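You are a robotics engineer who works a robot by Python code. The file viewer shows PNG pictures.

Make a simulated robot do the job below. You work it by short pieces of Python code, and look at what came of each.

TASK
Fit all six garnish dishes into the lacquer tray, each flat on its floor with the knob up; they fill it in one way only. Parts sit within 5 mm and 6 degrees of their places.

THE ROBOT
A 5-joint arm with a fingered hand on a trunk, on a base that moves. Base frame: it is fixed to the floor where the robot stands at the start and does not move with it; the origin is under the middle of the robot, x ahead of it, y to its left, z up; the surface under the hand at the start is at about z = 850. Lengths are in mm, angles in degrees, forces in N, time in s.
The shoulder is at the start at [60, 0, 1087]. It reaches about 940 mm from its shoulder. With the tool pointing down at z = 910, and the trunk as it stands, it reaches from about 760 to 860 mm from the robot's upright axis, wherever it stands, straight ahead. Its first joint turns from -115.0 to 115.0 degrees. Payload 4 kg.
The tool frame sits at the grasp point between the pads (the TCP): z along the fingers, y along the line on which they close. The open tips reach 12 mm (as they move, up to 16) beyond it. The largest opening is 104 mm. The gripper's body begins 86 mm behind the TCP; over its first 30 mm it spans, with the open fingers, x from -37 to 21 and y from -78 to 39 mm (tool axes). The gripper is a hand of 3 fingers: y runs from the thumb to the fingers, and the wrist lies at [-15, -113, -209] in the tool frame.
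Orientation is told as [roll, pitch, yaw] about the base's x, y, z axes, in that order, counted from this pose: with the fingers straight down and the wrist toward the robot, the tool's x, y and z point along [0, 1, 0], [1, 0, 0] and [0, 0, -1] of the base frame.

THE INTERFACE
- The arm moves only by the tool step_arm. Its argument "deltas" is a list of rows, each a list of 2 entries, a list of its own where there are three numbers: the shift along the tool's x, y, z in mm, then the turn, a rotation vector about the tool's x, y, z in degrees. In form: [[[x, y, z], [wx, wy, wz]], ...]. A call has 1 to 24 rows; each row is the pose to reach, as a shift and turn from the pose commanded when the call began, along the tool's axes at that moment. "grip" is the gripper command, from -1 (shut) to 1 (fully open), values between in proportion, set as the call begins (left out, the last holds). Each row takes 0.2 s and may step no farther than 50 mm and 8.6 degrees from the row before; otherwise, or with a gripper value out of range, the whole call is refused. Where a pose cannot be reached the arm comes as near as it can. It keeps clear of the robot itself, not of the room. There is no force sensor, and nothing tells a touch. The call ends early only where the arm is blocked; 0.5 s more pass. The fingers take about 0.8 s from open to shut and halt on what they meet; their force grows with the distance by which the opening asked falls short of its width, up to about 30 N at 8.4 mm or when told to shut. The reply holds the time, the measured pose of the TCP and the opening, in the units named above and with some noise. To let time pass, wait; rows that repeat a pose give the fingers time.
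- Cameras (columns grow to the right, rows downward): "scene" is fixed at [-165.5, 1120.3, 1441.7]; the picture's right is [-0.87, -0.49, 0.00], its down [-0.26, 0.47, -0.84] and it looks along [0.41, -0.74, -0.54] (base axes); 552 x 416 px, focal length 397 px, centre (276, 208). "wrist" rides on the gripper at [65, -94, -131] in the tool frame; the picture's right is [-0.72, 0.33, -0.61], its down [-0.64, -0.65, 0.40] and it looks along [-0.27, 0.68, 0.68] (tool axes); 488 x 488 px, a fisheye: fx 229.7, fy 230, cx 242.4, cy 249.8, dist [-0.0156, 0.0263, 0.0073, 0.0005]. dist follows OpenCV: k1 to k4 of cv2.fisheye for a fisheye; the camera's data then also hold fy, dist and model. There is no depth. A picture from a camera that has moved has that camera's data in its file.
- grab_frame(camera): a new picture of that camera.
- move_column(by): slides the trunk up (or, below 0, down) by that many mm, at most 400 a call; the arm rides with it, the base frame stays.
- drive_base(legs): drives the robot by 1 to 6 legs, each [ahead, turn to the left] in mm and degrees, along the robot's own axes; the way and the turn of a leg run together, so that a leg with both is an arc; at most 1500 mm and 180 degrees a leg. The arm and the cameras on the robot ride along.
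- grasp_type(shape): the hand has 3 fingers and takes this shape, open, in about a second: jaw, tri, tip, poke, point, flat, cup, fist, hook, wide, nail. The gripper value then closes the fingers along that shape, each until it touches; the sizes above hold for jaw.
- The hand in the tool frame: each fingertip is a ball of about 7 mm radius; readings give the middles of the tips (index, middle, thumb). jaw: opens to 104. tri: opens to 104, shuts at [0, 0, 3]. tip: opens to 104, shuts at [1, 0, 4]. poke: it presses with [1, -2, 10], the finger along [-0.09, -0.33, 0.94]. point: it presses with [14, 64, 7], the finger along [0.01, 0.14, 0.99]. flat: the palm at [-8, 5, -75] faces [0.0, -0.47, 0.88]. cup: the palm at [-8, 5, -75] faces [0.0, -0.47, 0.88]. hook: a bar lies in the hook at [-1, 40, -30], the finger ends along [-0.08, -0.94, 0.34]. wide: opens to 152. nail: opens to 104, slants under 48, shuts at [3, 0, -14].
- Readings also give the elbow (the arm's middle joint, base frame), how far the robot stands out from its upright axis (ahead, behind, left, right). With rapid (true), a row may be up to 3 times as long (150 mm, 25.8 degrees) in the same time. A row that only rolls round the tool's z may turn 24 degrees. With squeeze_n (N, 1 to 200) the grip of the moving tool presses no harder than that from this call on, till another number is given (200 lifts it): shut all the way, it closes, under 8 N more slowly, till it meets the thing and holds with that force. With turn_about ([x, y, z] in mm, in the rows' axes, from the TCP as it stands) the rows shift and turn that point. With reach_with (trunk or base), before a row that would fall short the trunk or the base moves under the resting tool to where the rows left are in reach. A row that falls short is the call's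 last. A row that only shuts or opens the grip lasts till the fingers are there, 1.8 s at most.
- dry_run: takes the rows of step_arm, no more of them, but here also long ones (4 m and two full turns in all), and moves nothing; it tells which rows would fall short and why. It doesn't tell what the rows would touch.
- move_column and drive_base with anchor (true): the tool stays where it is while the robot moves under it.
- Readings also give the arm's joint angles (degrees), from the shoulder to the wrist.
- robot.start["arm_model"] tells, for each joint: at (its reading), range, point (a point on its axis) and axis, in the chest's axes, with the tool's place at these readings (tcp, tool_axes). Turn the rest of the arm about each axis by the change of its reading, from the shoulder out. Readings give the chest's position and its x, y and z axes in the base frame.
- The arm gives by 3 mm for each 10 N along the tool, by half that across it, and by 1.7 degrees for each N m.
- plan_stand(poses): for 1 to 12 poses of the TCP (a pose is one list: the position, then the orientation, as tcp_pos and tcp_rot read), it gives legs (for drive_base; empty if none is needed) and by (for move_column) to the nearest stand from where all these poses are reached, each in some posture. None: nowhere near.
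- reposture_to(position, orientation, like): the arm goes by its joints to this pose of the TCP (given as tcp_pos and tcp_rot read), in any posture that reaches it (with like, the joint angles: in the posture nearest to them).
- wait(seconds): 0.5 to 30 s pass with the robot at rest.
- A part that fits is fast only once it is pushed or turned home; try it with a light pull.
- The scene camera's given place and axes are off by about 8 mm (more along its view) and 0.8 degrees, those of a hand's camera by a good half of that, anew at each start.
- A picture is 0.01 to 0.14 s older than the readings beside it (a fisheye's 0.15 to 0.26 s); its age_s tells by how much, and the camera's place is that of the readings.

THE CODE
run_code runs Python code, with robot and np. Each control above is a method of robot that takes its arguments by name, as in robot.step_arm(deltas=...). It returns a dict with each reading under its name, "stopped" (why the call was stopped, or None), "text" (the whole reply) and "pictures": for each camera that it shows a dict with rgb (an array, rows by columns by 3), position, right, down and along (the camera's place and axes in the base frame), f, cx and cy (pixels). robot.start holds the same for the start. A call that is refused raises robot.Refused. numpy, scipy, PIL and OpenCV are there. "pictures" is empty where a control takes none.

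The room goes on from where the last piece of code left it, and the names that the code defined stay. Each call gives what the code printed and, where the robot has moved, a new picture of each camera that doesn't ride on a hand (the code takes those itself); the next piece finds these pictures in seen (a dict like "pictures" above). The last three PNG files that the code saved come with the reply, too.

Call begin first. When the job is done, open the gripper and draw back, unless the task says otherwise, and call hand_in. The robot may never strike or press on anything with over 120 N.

Request:
begin()

```text
The code runs in /workdir/runs/start0.
clock: 0.0
tcp_pos: [532.2, 15.8, 1140.6]
tcp_rot: [0.1, 0.0, 0.1]
grip_width: 103.5
shape: jaw
fingertips: [[6.0, 58.1, 2.8], [-10.8, 59.6, 4.2], [-0.1, -59.1, 1.0]]
joint angles: [-0.2, -4.5, 0.0, 113.2, 0.0, 34.2, 0.2]
elbow: [68.1, -0.8, 1428.5]
trunk travel left (down, up): [-600.0, 390.0]
robot x, y, heading: [-0.3, -0.9, 0.0]
stands out: [608.0, 286.0, 326.0, 326.0]
chest position: [-0.2, 0.2, 1087.5]
chest axes: [[1.0, 0.0, 0.0], [0.0, 1.0, -0.0001], [0.0, 0.0001, 1.0]]
at 0 s; pictures: scene
```

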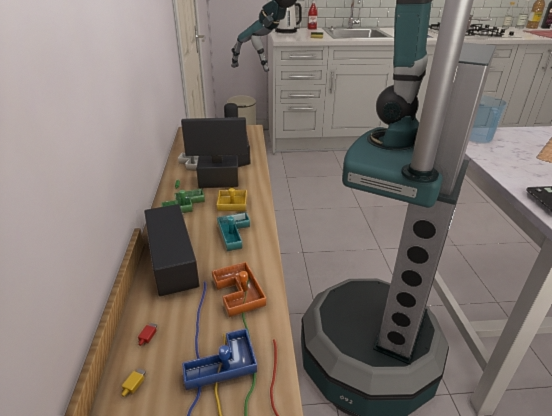

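```python
from PIL import Image
import json
s=robot.start
for k,v in s.items():
    if k!='pictures': print(k,v)
for k,v in s['pictures'].items():
    print(k,{a:b for a,b in v.items() if a!='rgb'})
r=robot.grab_frame(camera='wrist')
print(r['text'])
w=r['pictures']['wrist']
print({a:b for a,b in w.items() if a!='rgb'})
Image.fromarray(w['rgb']).resize((976,976),Image.LANCZOS).save('w.png')
Image.fromarray(s['pictures']['scene']['rgb']).resize((1656,1248),Image.LANCZOS).save('s.png')
```

```text
stopped None
text clock: 0.0
tcp_pos: [532.2, 15.8, 1140.6]
tcp_rot: [0.1, 0.0, 0.1]
grip_width: 103.5
shape: jaw
fingertips: [[6.0, 58.1, 2.8], [-10.8, 59.6, 4.2], [-0.1, -59.1, 1.0]]
joint angles: [-0.2, -4.5, 0.0, 113.2, 0.0, 34.2, 0.2]
elbow: [68.1, -0.8, 1428.5]
trunk travel left (down, up): [-600.0, 390.0]
robot x, y, heading: [-0.3, -0.9, 0.0]
stands out: [608.0, 286.0, 326.0, 326.0]
chest position: [-0.2, 0.2, 1087.5]
chest axes: [[1.0, 0.0, 0.0], [0.0, 1.0, -0.0001], [0.0, 0.0001, 1.0]]
clock 0.0
tcp_pos [532.2, 15.8, 1140.6]
tcp_rot [0.1, 0.0, 0.1]
grip_width 103.5
shape jaw
fingertips [[6.0, 58.1, 2.8], [-10.8, 59.6, 4.2], [-0.1, -59.1, 1.0]]
joint angles [-0.2, -4.5, 0.0, 113.2, 0.0, 34.2, 0.2]
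elbow [68.1, -0.8, 1428.5]
trunk travel left (down, up) [-600.0, 390.0]
robot x, y, heading [-0.3, -0.9, 0.0]
stands out [608.0, 286.0, 326.0, 326.0]
chest position [-0.2, 0.2, 1087.5]
chest axes [[1.0, 0.0, 0.0], [0.0, 1.0, -0.0001], [0.0, 0.0001, 1.0]]
arm_model {'at': [-0.23, -4.48, 0.0, 113.23, 0.0, 34.25, 0.19], 'range': [[-112.0, 112.0], [-18.0, 155.0], [0.0, 0.0], [2.0, 147.0], [0.0, 0.0], [-115.0, 115.0], [-172.0, 172.0]], 'point': [[60.0, -0.1, -99.9], [60.0, -0.1, 0.1], [52.0, -0.1, 101.6], [70.7, -0.1, 341.3], [190.2, 0.4, 340.2], [418.6, 1.3, 262.7], [460.7, 1.5, 206.8]], 'axis': [[0.0, 0.0001, -1.0], [-0.004, 1.0, 0.0001], [0.0, 0.0, 0.0], [-0.004, 1.0, 0.0001], [0.0, 0.0, 0.0], [-0.004, 1.0, 0.0001], [0.6018, 0.0025, -0.7986]], 'slides': [False, False, False, False, False, False, False], 'tcp': [532.0, 17.0, 53.5], 'tool_axes': [[-0.0014, 1.0, 0.0021], [1.0, 0.0014, 0.0], [0.0, 0.0021, -1.0]]}
scene {'position': array([-165.5, 1120.3, 1441.7]), 'right': array([-0.8722, -0.4891,  0.    ]), 'down': array([-0.2617,  0.4668, -0.8447]), 'along': array([ 0.4131, -0.7368, -0.5352]), 'f': 396.8, 'cx': 276.0, 'cy': 208.0, 'age_s': 0.02}
wrist {'position': array([ 437.2,   81.4, 1271.6]), 'right': array([ 0.3274, -0.7201,  0.6118]), 'down': array([-0.6519, -0.6409, -0.4054]), 'along': array([ 0.684 , -0.2662, -0.6792]), 'f': 229.7, 'cx': 242.4, 'cy': 249.8, 'fy': 230.0, 'dist': array([-0.0156,  0.0263,  0.0073,  0.0005]), 'model': 'fisheye', 'age_s': 0.245}
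taken
{'position': array([ 437.2,   81.4, 1271.6]), 'right': array([ 0.3274, -0.7201,  0.6118]), 'down': array([-0.6519, -0.6409, -0.4054]), 'along': array([ 0.684 , -0.2662, -0.6792]), 'f': 229.7, 'cx': 242.4, 'cy': 249.8, 'fy': 230.0, 'dist': array([-0.0156,  0.0263,  0.0073,  0.0005]), 'model': 'fisheye', 'age_s': 0.245}
at 0 s; pictures: w.png, s.png
```

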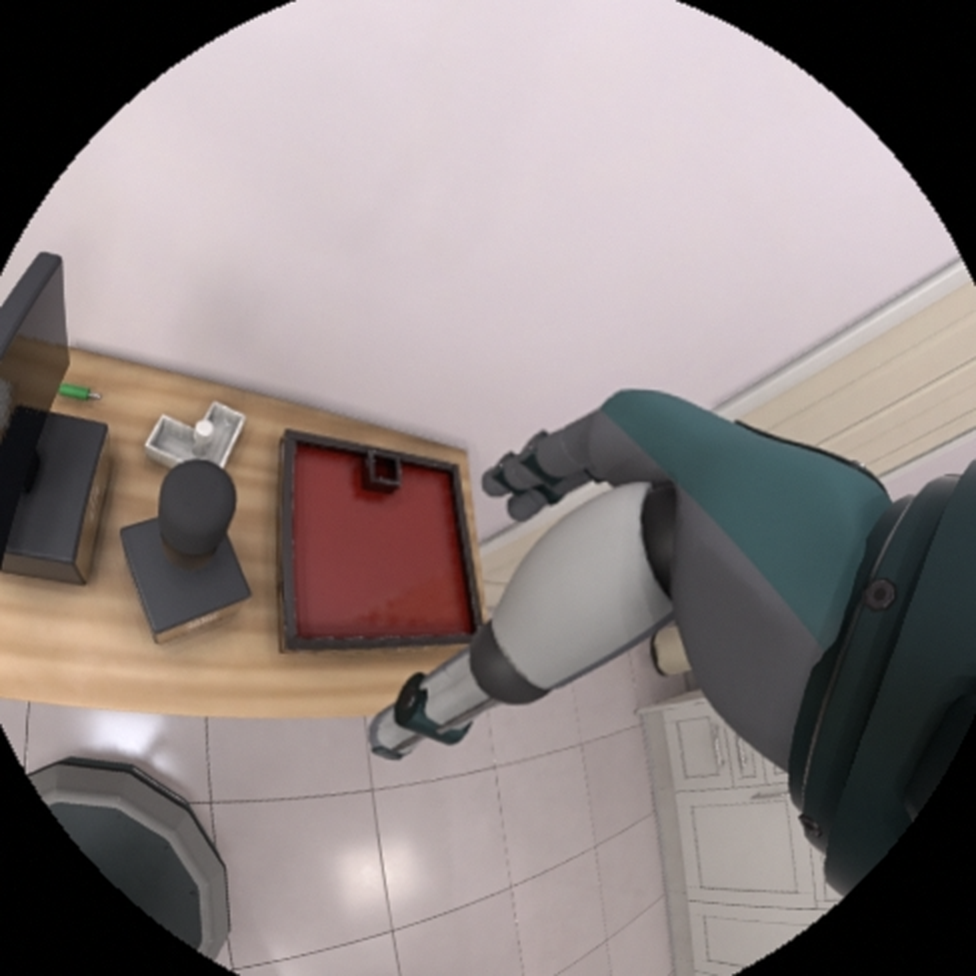

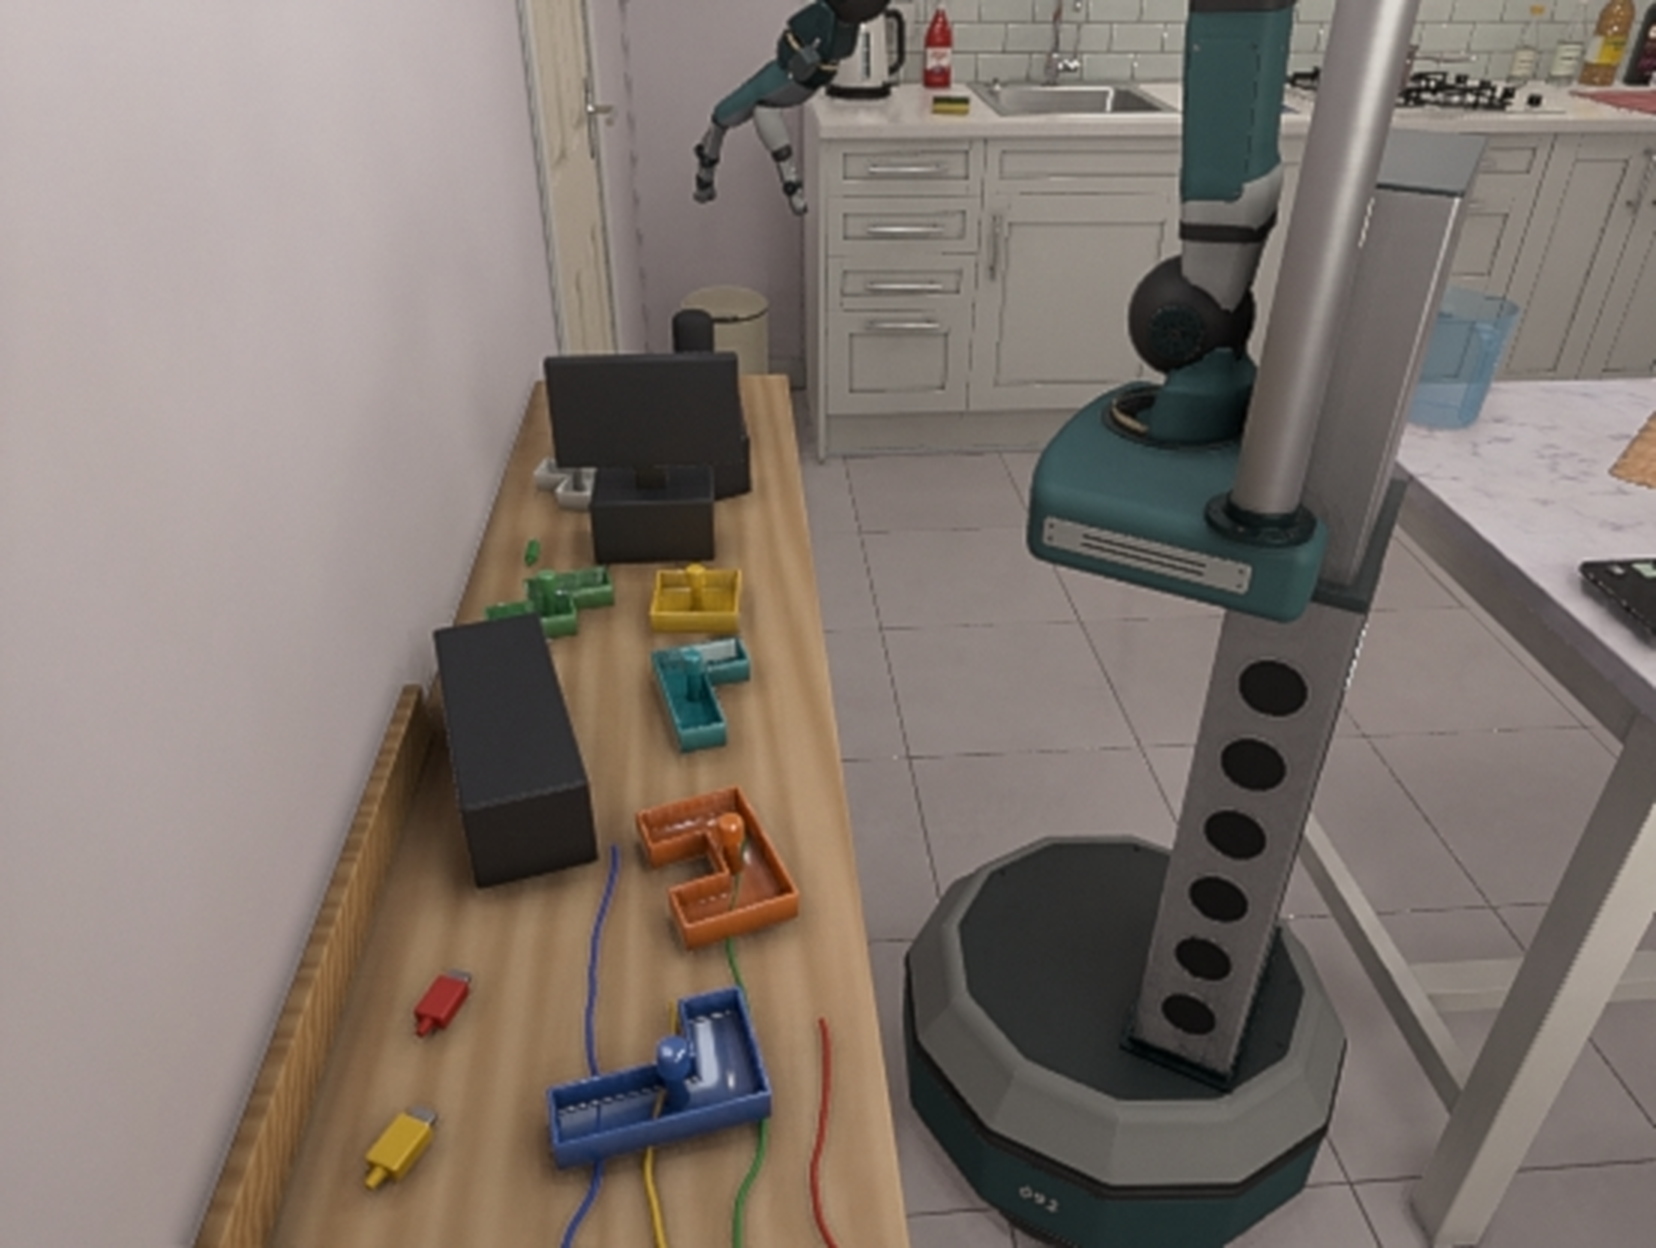

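```python
import time, cv2
from scipy.spatial.transform import Rotation as Ro
from scipy.optimize import least_squares
np.set_printoptions(precision=1,suppress=True,linewidth=160)
def camR(c): return np.stack([c['right'],c['down'],c['along']],1)
def ray(c,uv):
    uv=np.atleast_2d(np.array(uv,float))
    if c.get('model')=='fisheye':
        x=(uv[:,0]-c['cx'])/c['f']; y=(uv[:,1]-c['cy'])/c['fy']
        td=np.hypot(x,y); t=td.copy(); k=c['dist']
        for i in range(15):
            f=t*(1+k[0]*t**2+k[1]*t**4+k[2]*t**6+k[3]*t**8)-td
            df=1+3*k[0]*t**2+5*k[1]*t**4+7*k[2]*t**6+9*k[3]*t**8
            t=t-f/df
        sc=np.sin(t)/np.maximum(td,1e-9)
        d=np.stack([x*sc,y*sc,np.cos(t)],1)
    else:
        d=np.stack([(uv[:,0]-c['cx'])/c['f'],(uv[:,1]-c['cy'])/c['f'],np.ones(len(uv))],1)
        d/=np.linalg.norm(d,axis=1)[:,None]
    return d@camR(c).T
def bp(c,uv,z):
    d=ray(c,uv); p=np.array(c['position'],float)
    return p+d*((z-p[2])/d[:,2])[:,None]
def proj(c,P):
    P=np.atleast_2d(np.array(P,float)); q=(P-c['position'])@camR(c)
    if c.get('model')=='fisheye':
        r=np.hypot(q[:,0],q[:,1]); t=np.arctan2(r,q[:,2]); k=c['dist']
        td=t*(1+k[0]*t**2+k[1]*t**4+k[2]*t**6+k[3]*t**8); sc=td/np.maximum(r,1e-9)
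        return np.stack([c['cx']+c['f']*q[:,0]*sc,c['cy']+c['fy']*q[:,1]*sc],1)
    return np.stack([c['cx']+c['f']*q[:,0]/q[:,2],c['cy']+c['f']*q[:,1]/q[:,2]],1)
def ortho(c,x0,x1,y0,y1,z,res=1.0,grid=50):
    # picture: up = +x, left = +y
    xs=np.arange(x1,x0,-res); ys=np.arange(y1,y0,-res)
    X,Y=np.meshgrid(xs,ys,indexing='ij')
    uv=proj(c,np.stack([X.ravel(),Y.ravel(),np.full(X.size,z)],1)).astype(np.float32)
    im=cv2.remap(c['rgb'],uv[:,0].reshape(X.shape),uv[:,1].reshape(X.shape),cv2.INTER_CUBIC)
    if grid:
        for x in np.arange(np.ceil(x0/grid)*grid,x1,grid):
            r=int((x1-x)/res); cv2.line(im,(0,r),(8,r),(255,255,0),1); cv2.putText(im,str(int(x)),(9,r+4),0,0.4,(0,0,255),1)
            for y in np.arange(np.ceil(y0/grid)*grid,y1,grid):
                cv2.drawMarker(im,(int((y1-y)/res),r),(255,255,0),cv2.MARKER_CROSS,5)
        for y in np.arange(np.ceil(y0/grid)*grid,y1,grid):
            q=int((y1-y)/res); cv2.line(im,(q,0),(q,8),(255,255,0),1); cv2.putText(im,str(int(y)),(q-14,20),0,0.4,(0,0,255),1)
    return im
def save(n,im): Image.fromarray(im).save(n)
sc0=s['pictures']['scene']; w0=w
save('a.png',ortho(sc0,-100,1000,-600,1100,850,1.0,100))
save('b.png',ortho(w0,200,1000,-600,700,850,1.0,100))
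```

```text
at 0 s; pictures: a.png, b.png
```

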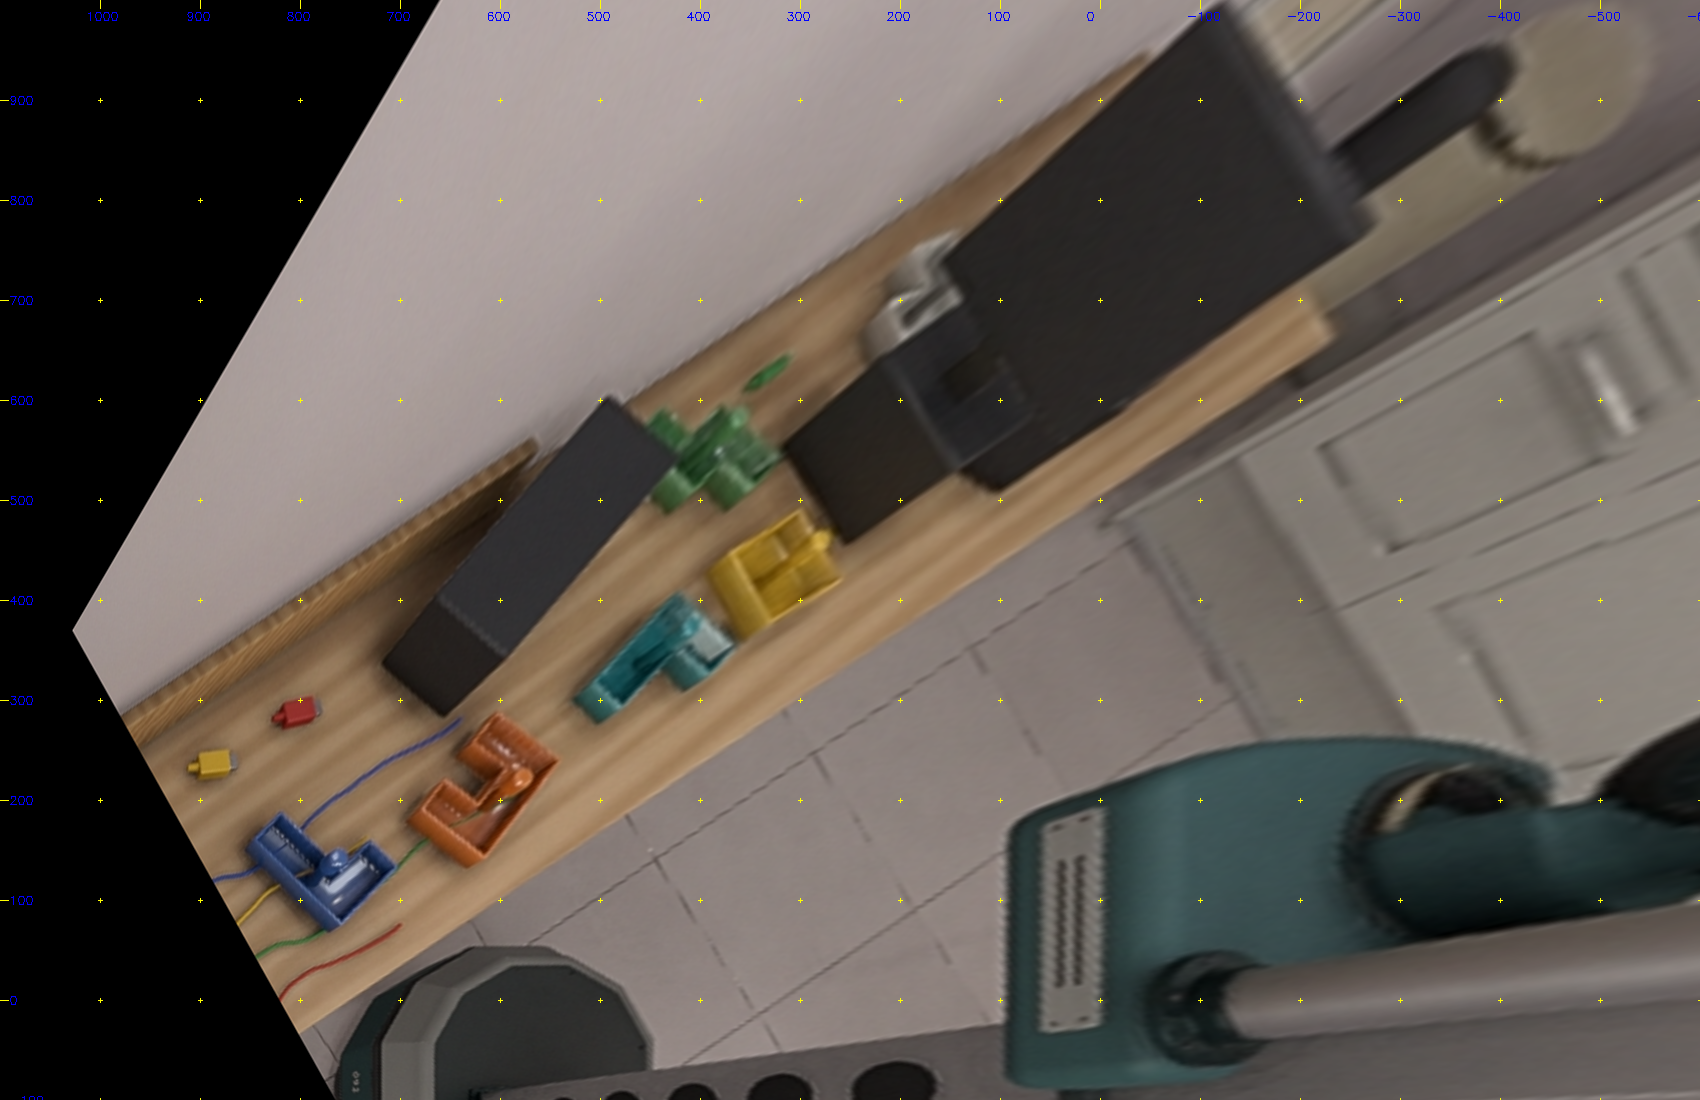

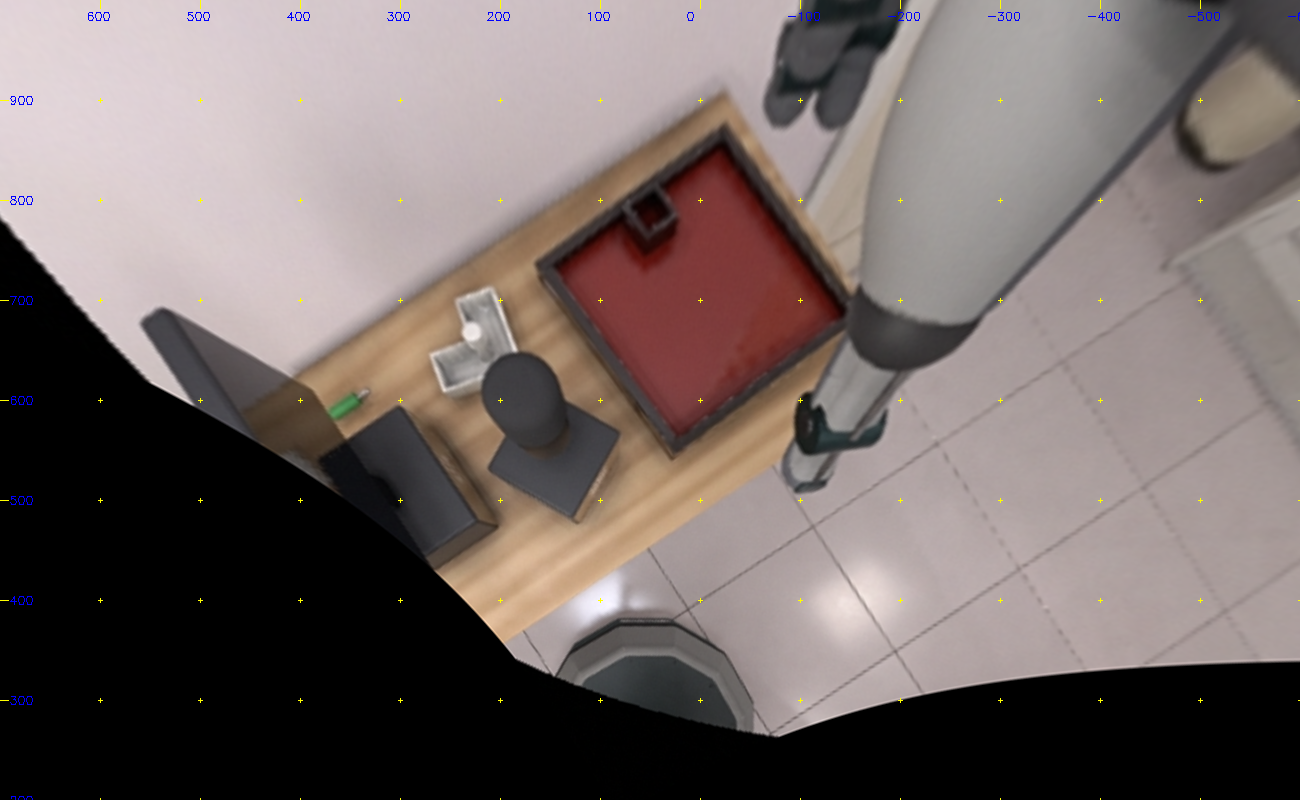

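```python
def tri(obs):
    A=np.zeros((3,3)); b=np.zeros(3)
    for c,uv in obs:
        d=ray(c,uv)[0]; M=np.eye(3)-np.outer(d,d); A+=M; b+=M@c['position']
    P=np.linalg.solve(A,b)
    return P,[float(np.round(np.linalg.norm(np.cross(P-c['position'],ray(c,uv)[0])),1)) for c,uv in obs]
print('monitor',tri([(sc0,(548/3-.33,356/3-.33)),(w0,(45/2,256/2))]))
print('mic',tri([(sc0,(693/3,316/3)),(w0,(198/2,487/2))]))
print('table corner',tri([(sc0,(536/3,382/3)),(w0,(466/2,449/2))]))
R0=np.array([[0,1,0],[1,0,0],[0,0,-1.]]).T
def rot2R(rot): return Ro.from_euler('xyz',rot,degrees=True).as_matrix()@R0
def R2rot(R): return Ro.from_matrix(R@R0.T).as_euler('xyz',degrees=True)
AM=s['arm_model']; JI=[0,1,3,5,6]
def fk_chest(q):
    p=np.array(AM['tcp'],float); R=np.array(AM['tool_axes'],float).T
    U,_,V=np.linalg.svd(R); R=U@V
    pts=[]
    for k in range(4,-1,-1):
        j=JI[k]; a=np.array(AM['axis'][j]); a=a/np.linalg.norm(a); o=np.array(AM['point'][j])
        M=Ro.from_rotvec(a*np.radians(q[k]-AM['at'][j])).as_matrix()
        p=o+M@(p-o); R=M@R; pts=[o+M@(x-o) for x in pts]; pts=[o]+pts
    return p,R,pts
def chest(st): return np.array(st['chest position']),np.array(st['chest axes']).T
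def fk(q,st):
    cp,cR=chest(st); p,R,pts=fk_chest(q); return cp+cR@p,cR@R
def qof(st): return np.array(st['joint angles'])[JI]
print(fk(qof(s),s), R2rot(fk(qof(s),s)[1]))
for rows in ([[[0,0,-50],[0,0,0]]],[[[0,0,0],[0,0,20]]],[[[0,0,0],[0,0,3]]],[[[0,0,0],[0,0,1]]],[[[0,-100,200],[0,0,0]]],[[[0,100,230],[0,0,0]]],[[[0,0,230],[0,0,0]]]):
    print(rows, robot.dry_run(deltas=rows)['text'])
```

```text
monitor (array([ 567.5,  325.5, 1060.1]), [9.2, 9.2])
mic (array([ 536.3,  139.1, 1052.5]), [6.7, 6.7])
table corner (array([918.7, -22.3, 854.1]), [8.0, 8.0])
(array([ 532.1,   17. , 1141.5]), array([[-0.,  1.,  0.],
       [ 1.,  0.,  0.],
       [ 0.,  0., -1.]])) [ 0.1 -0.1  0. ]
[[[0, 0, -50], [0, 0, 0]]] every row is in reach
fingertips at the last pose, as now bent (base frame): [[590.0, 23.0, 1187.0], [591.0, 6.0, 1186.0], [473.0, 17.0, 1188.0]]
[[[0, 0, 0], [0, 0, 20]]] would fall short: row 1 (row 1: the arm can't take that pose from this posture; short by 1.0 mm and 19.0 degrees; no clear posture reaches the last pose from here; it does with the tool turned by [14.0, 6.0, 0.0] degrees about the base axes; with reach_with the robot looks for a place from which the rows are in reach)
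fingertips at the last pose, as now bent (base frame): [[589.0, 3.0, 1137.0], [584.0, -13.0, 1136.0], [477.0, 37.0, 1138.0]]
[[[0, 0, 0], [0, 0, 3]]] every row is in reach
fingertips at the last pose, as now bent (base frame): [[590.0, 20.0, 1137.0], [590.0, 3.0, 1136.0], [473.0, 20.0, 1138.0]]
[[[0, 0, 0], [0, 0, 1]]] every row is in reach
fingertips at the last pose, as now bent (base frame): [[590.0, 22.0, 1137.0], [591.0, 5.0, 1136.0], [473.0, 18.0, 1138.0]]
[[[0, -100, 200], [0, 0, 0]]] would fall short: row 1 (row 1: joint 3 at its end (1 is at the shoulder); short by 10.0 mm and 0.0 degrees; the last pose is in reach with the trunk moved by -50.0 mm; with reach_with the robot looks for a place from which the rows are in reach)
fingertips at the last pose, as now bent (base frame): [[490.0, 23.0, 937.0], [491.0, 6.0, 936.0], [373.0, 17.0, 938.0]]
[[[0, 100, 230], [0, 0, 0]]] every row is in reach
fingertips at the last pose, as now bent (base frame): [[690.0, 24.0, 907.0], [691.0, 7.0, 906.0], [573.0, 18.0, 908.0]]
[[[0, 0, 230], [0, 0, 0]]] every row is in reach
fingertips at the last pose, as now bent (base frame): [[590.0, 24.0, 907.0], [591.0, 7.0, 906.0], [473.0, 18.0, 908.0]]
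at 0 s; pictures: scene
```

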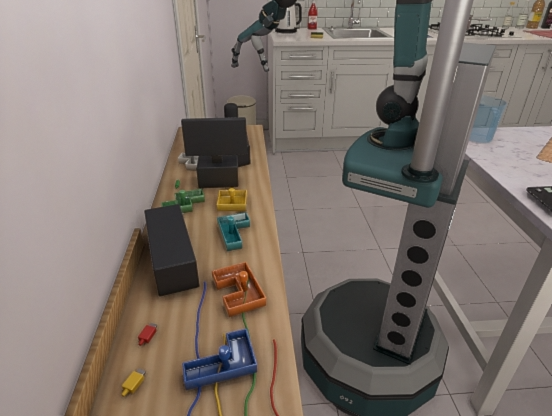

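```python
ST=dict(s); CMD=[np.array(s['tcp_pos'],float),rot2R(s['tcp_rot'])]
LOG=[]
QLIM=np.array([AM['range'][j] for j in JI])
def upd(r):
    global ST
    ST=r; LOG.append({k:r[k] for k in ('tcp_pos','tcp_rot','joint angles','chest position','chest axes') if k in r})
    return r
def meas(): return np.array(ST['tcp_pos'],float),rot2R(ST['tcp_rot'])
def resync():
    CMD[0],CMD[1]=meas()
def ik(p,g,q0=None,st=None):
    # g: the tool-frame direction that must point straight down
    st=st or ST; q0=qof(st) if q0 is None else np.array(q0,float); g=np.array(g,float); g=g/np.linalg.norm(g)
    def f(q):
        P,R=fk(q,st); return np.r_[P-p,300*(R@g-[0,0,-1])]
    o=least_squares(f,np.clip(q0,QLIM[:,0]+.01,QLIM[:,1]-.01),bounds=(QLIM[:,0],QLIM[:,1]))
    return o.x,fk(o.x,st)[1],np.linalg.norm(o.fun)
def send(poses,grip=None,**kw):
    out=None
    for i in range(0,len(poses),24):
        ch=poses[i:i+24]; p0,Rc=CMD
        rows=[[(Rc.T@(p-p0)).tolist(),Ro.from_matrix(Rc.T@R).as_rotvec(degrees=True).tolist()] for p,R in ch]
        a=dict(kw)
        if grip is not None: a['grip']=grip
        out=upd(robot.step_arm(deltas=rows,**a))
        CMD[0],CMD[1]=ch[-1][0].copy(),ch[-1][1].copy()
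        if out['stopped'] or 'short' in out['text']:
            print('!!',out['text']); resync(); raise RuntimeError('stopped')
    return out
def status():
    p,R=meas(); print('t',ST['clock'],'tcp',p,'rot',np.array(ST['tcp_rot']),'err',p-CMD[0],Ro.from_matrix(R@CMD[1].T).as_rotvec(degrees=True),'w',ST['grip_width'],'q',qof(ST),'base',ST['robot x, y, heading'],'chestz',ST['chest position'][2])
def gcur(): return CMD[1].T@np.array([0,0,-1.])
def line(p,g=None,step=30,astep=5,grip=None,**kw):
    p=np.array(p,float); g0=gcur(); g=g0 if g is None else np.array(g,float)/np.linalg.norm(g)
    p0=CMD[0].copy(); q=qof(ST)
    n=max(1,int(np.ceil(np.linalg.norm(p-p0)/step)),int(np.ceil(np.degrees(np.arccos(np.clip(g0@g,-1,1)))/astep)))
    while True:
        poses=[]; q=qof(ST); Rp=CMD[1]; ok=True
        for i in range(1,n+1):
            t=i/n; pp=p0+(p-p0)*t; q,R,e=ik(pp,g0+(g-g0)*t,q)
            if e>1.0: raise RuntimeError(f'no ik at {pp} q={q} e={e}')
            if np.degrees(Ro.from_matrix(Rp.T@R).magnitude())>8: ok=False
            Rp=R; poses.append((pp,R))
        if ok or n>100: break
        n*=2
    return send(poses,grip,**kw)
PICS=[]
def snap(wait=True):
    if wait: upd(robot.wait(seconds=0.5))
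    r=robot.grab_frame(camera='wrist'); c=r['pictures']['wrist']; c['tcp']=meas(); c['st']={k:v for k,v in ST.items() if k!='pictures'}; PICS.append(c); return c
def big(c,k=2): return np.array(Image.fromarray(c['rgb']).resize((c['rgb'].shape[1]*k,c['rgb'].shape[0]*k),Image.LANCZOS))
D=[0,0,1]
line([500,120,1150],D); status(); c1=snap()
line([400,330,1150],D); status(); c2=snap()
line([260,460,1150],D); status(); c3=snap()
print(ST['text'])
save('a.png',big(c1)); save('b.png',big(c2)); save('c.png',big(c3))
```

```text
t 1.4 tcp [ 500.8  121.1 1149.9] rot [ 0.   0.1 13.6] err [ 0.8  1.1 -0.1] [-0.   0.1  0.3] w 103.5 q [-13.5  -7.4 114.5  35.9   0. ] base [-0.3, -0.9, 0.0] chestz 1087.5
t 4.1 tcp [ 399.9  330.9 1148.4] rot [ 0.2  0.  42.2] err [-0.1  0.9 -1.6] [ 0.1  0.1 -0.1] w 103.5 q [-42.5  -4.4 111.8  35.7   0.4] base [-0.3, -0.9, 0.0] chestz 1087.5
t 6.7 tcp [ 257.7  461.8 1147.5] rot [-0.1  0.  65. ] err [-2.3  1.8 -2.5] [-0.  -0.1  0.3] w 103.5 q [-65.    0.2 106.9  35.9   0.1] base [-0.3, -0.9, 0.0] chestz 1087.5
clock: 7.2
tcp_pos: [257.5, 463.0, 1148.1]
tcp_rot: [0.2, 0.0, 64.8]
grip_width: 103.5
shape: jaw
fingertips: [[6.0, 58.1, 2.8], [-10.8, 59.6, 4.2], [-0.1, -59.1, 1.0]]
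joint angles: [-65.1, 0.3, 0.0, 106.8, 0.0, 35.9, 0.3]
elbow: [75.2, 33.9, 1428.8]
trunk travel left (down, up): [-600.0, 390.0]
robot x, y, heading: [-0.3, -0.9, 0.0]
stands out: [308.0, 286.0, 530.0, 326.0]
chest position: [-0.2, 0.3, 1087.5]
chest axes: [[1.0, 0.0, 0.0], [0.0, 1.0, -0.0002], [0.0, 0.0002, 1.0]]
at 7 s; pictures: scene, a.png, b.png, c.png
```

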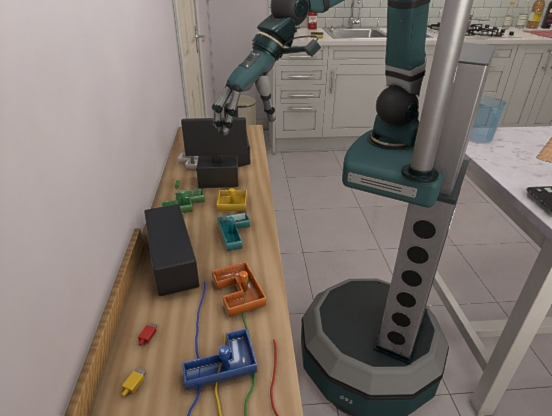

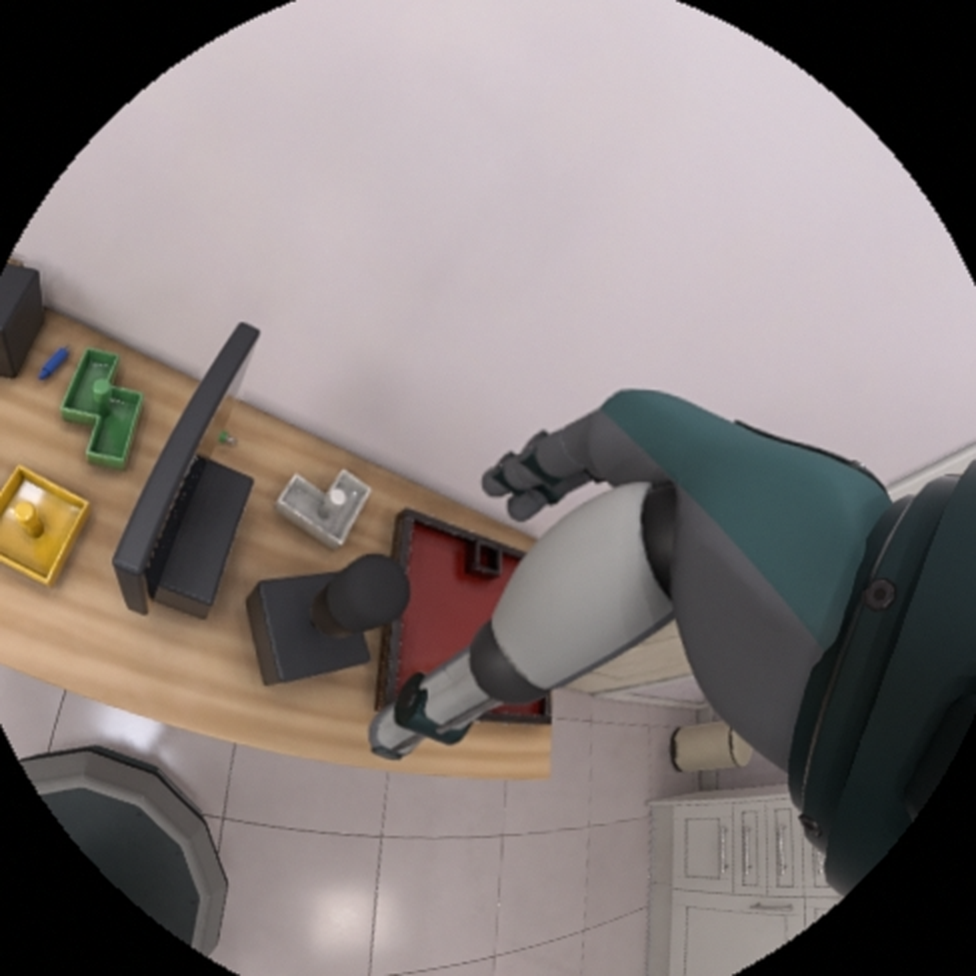

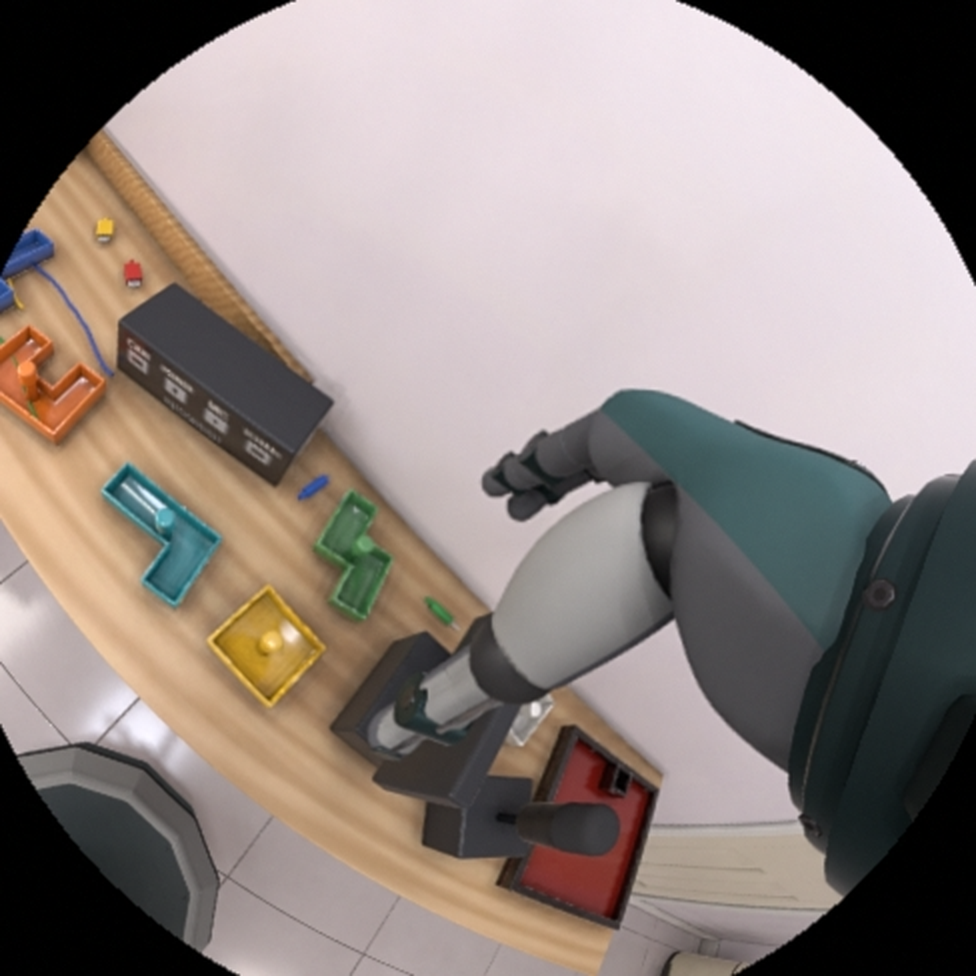

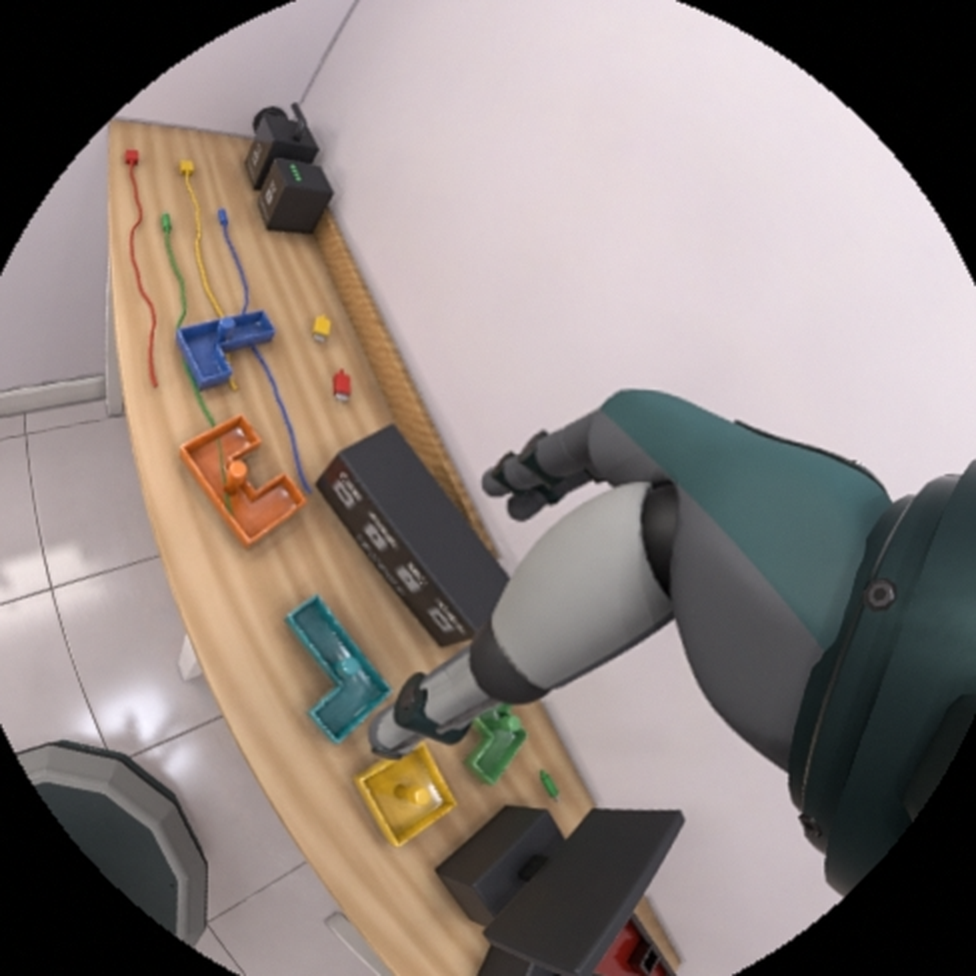

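```python
line([215,560,1100],D); status(); c4=snap()
TA=33.5
def Rz(a): return Ro.from_euler('z',a,degrees=True).as_matrix()
def T2B(P): return np.array(P,float)@Rz(TA).T
def B2T(P): return np.array(P,float)@Rz(TA)
def camT(c):
    d=dict(c)
    for k in ('position','right','down','along'): d[k]=B2T(c[k])
    return d
def orthoT(c,u0,u1,v0,v1,z,res=1.0,grid=50): return ortho(camT(c),u0,u1,v0,v1,z,res,grid)
save('a.png',np.vstack([orthoT(c,400,770,-600,750,872,0.8) for c in (w0,c1)]))
save('b.png',np.vstack([orthoT(c,400,770,-600,750,872,0.8) for c in (c2,c3,c4)]))
save('c.png',big(c4,3))
```

```text
t 8.8 tcp [ 213.8  563.4 1098.4] rot [ 0.1  0.1 73. ] err [-1.2  3.4 -1.6] [-0.1  0.1 -0. ] w 103.5 q [-73.2  15.4  96.3  31.4   0.2] base [-0.3, -0.9, 0.0] chestz 1087.5
at 9 s; pictures: scene, a.png, b.png, c.png
```

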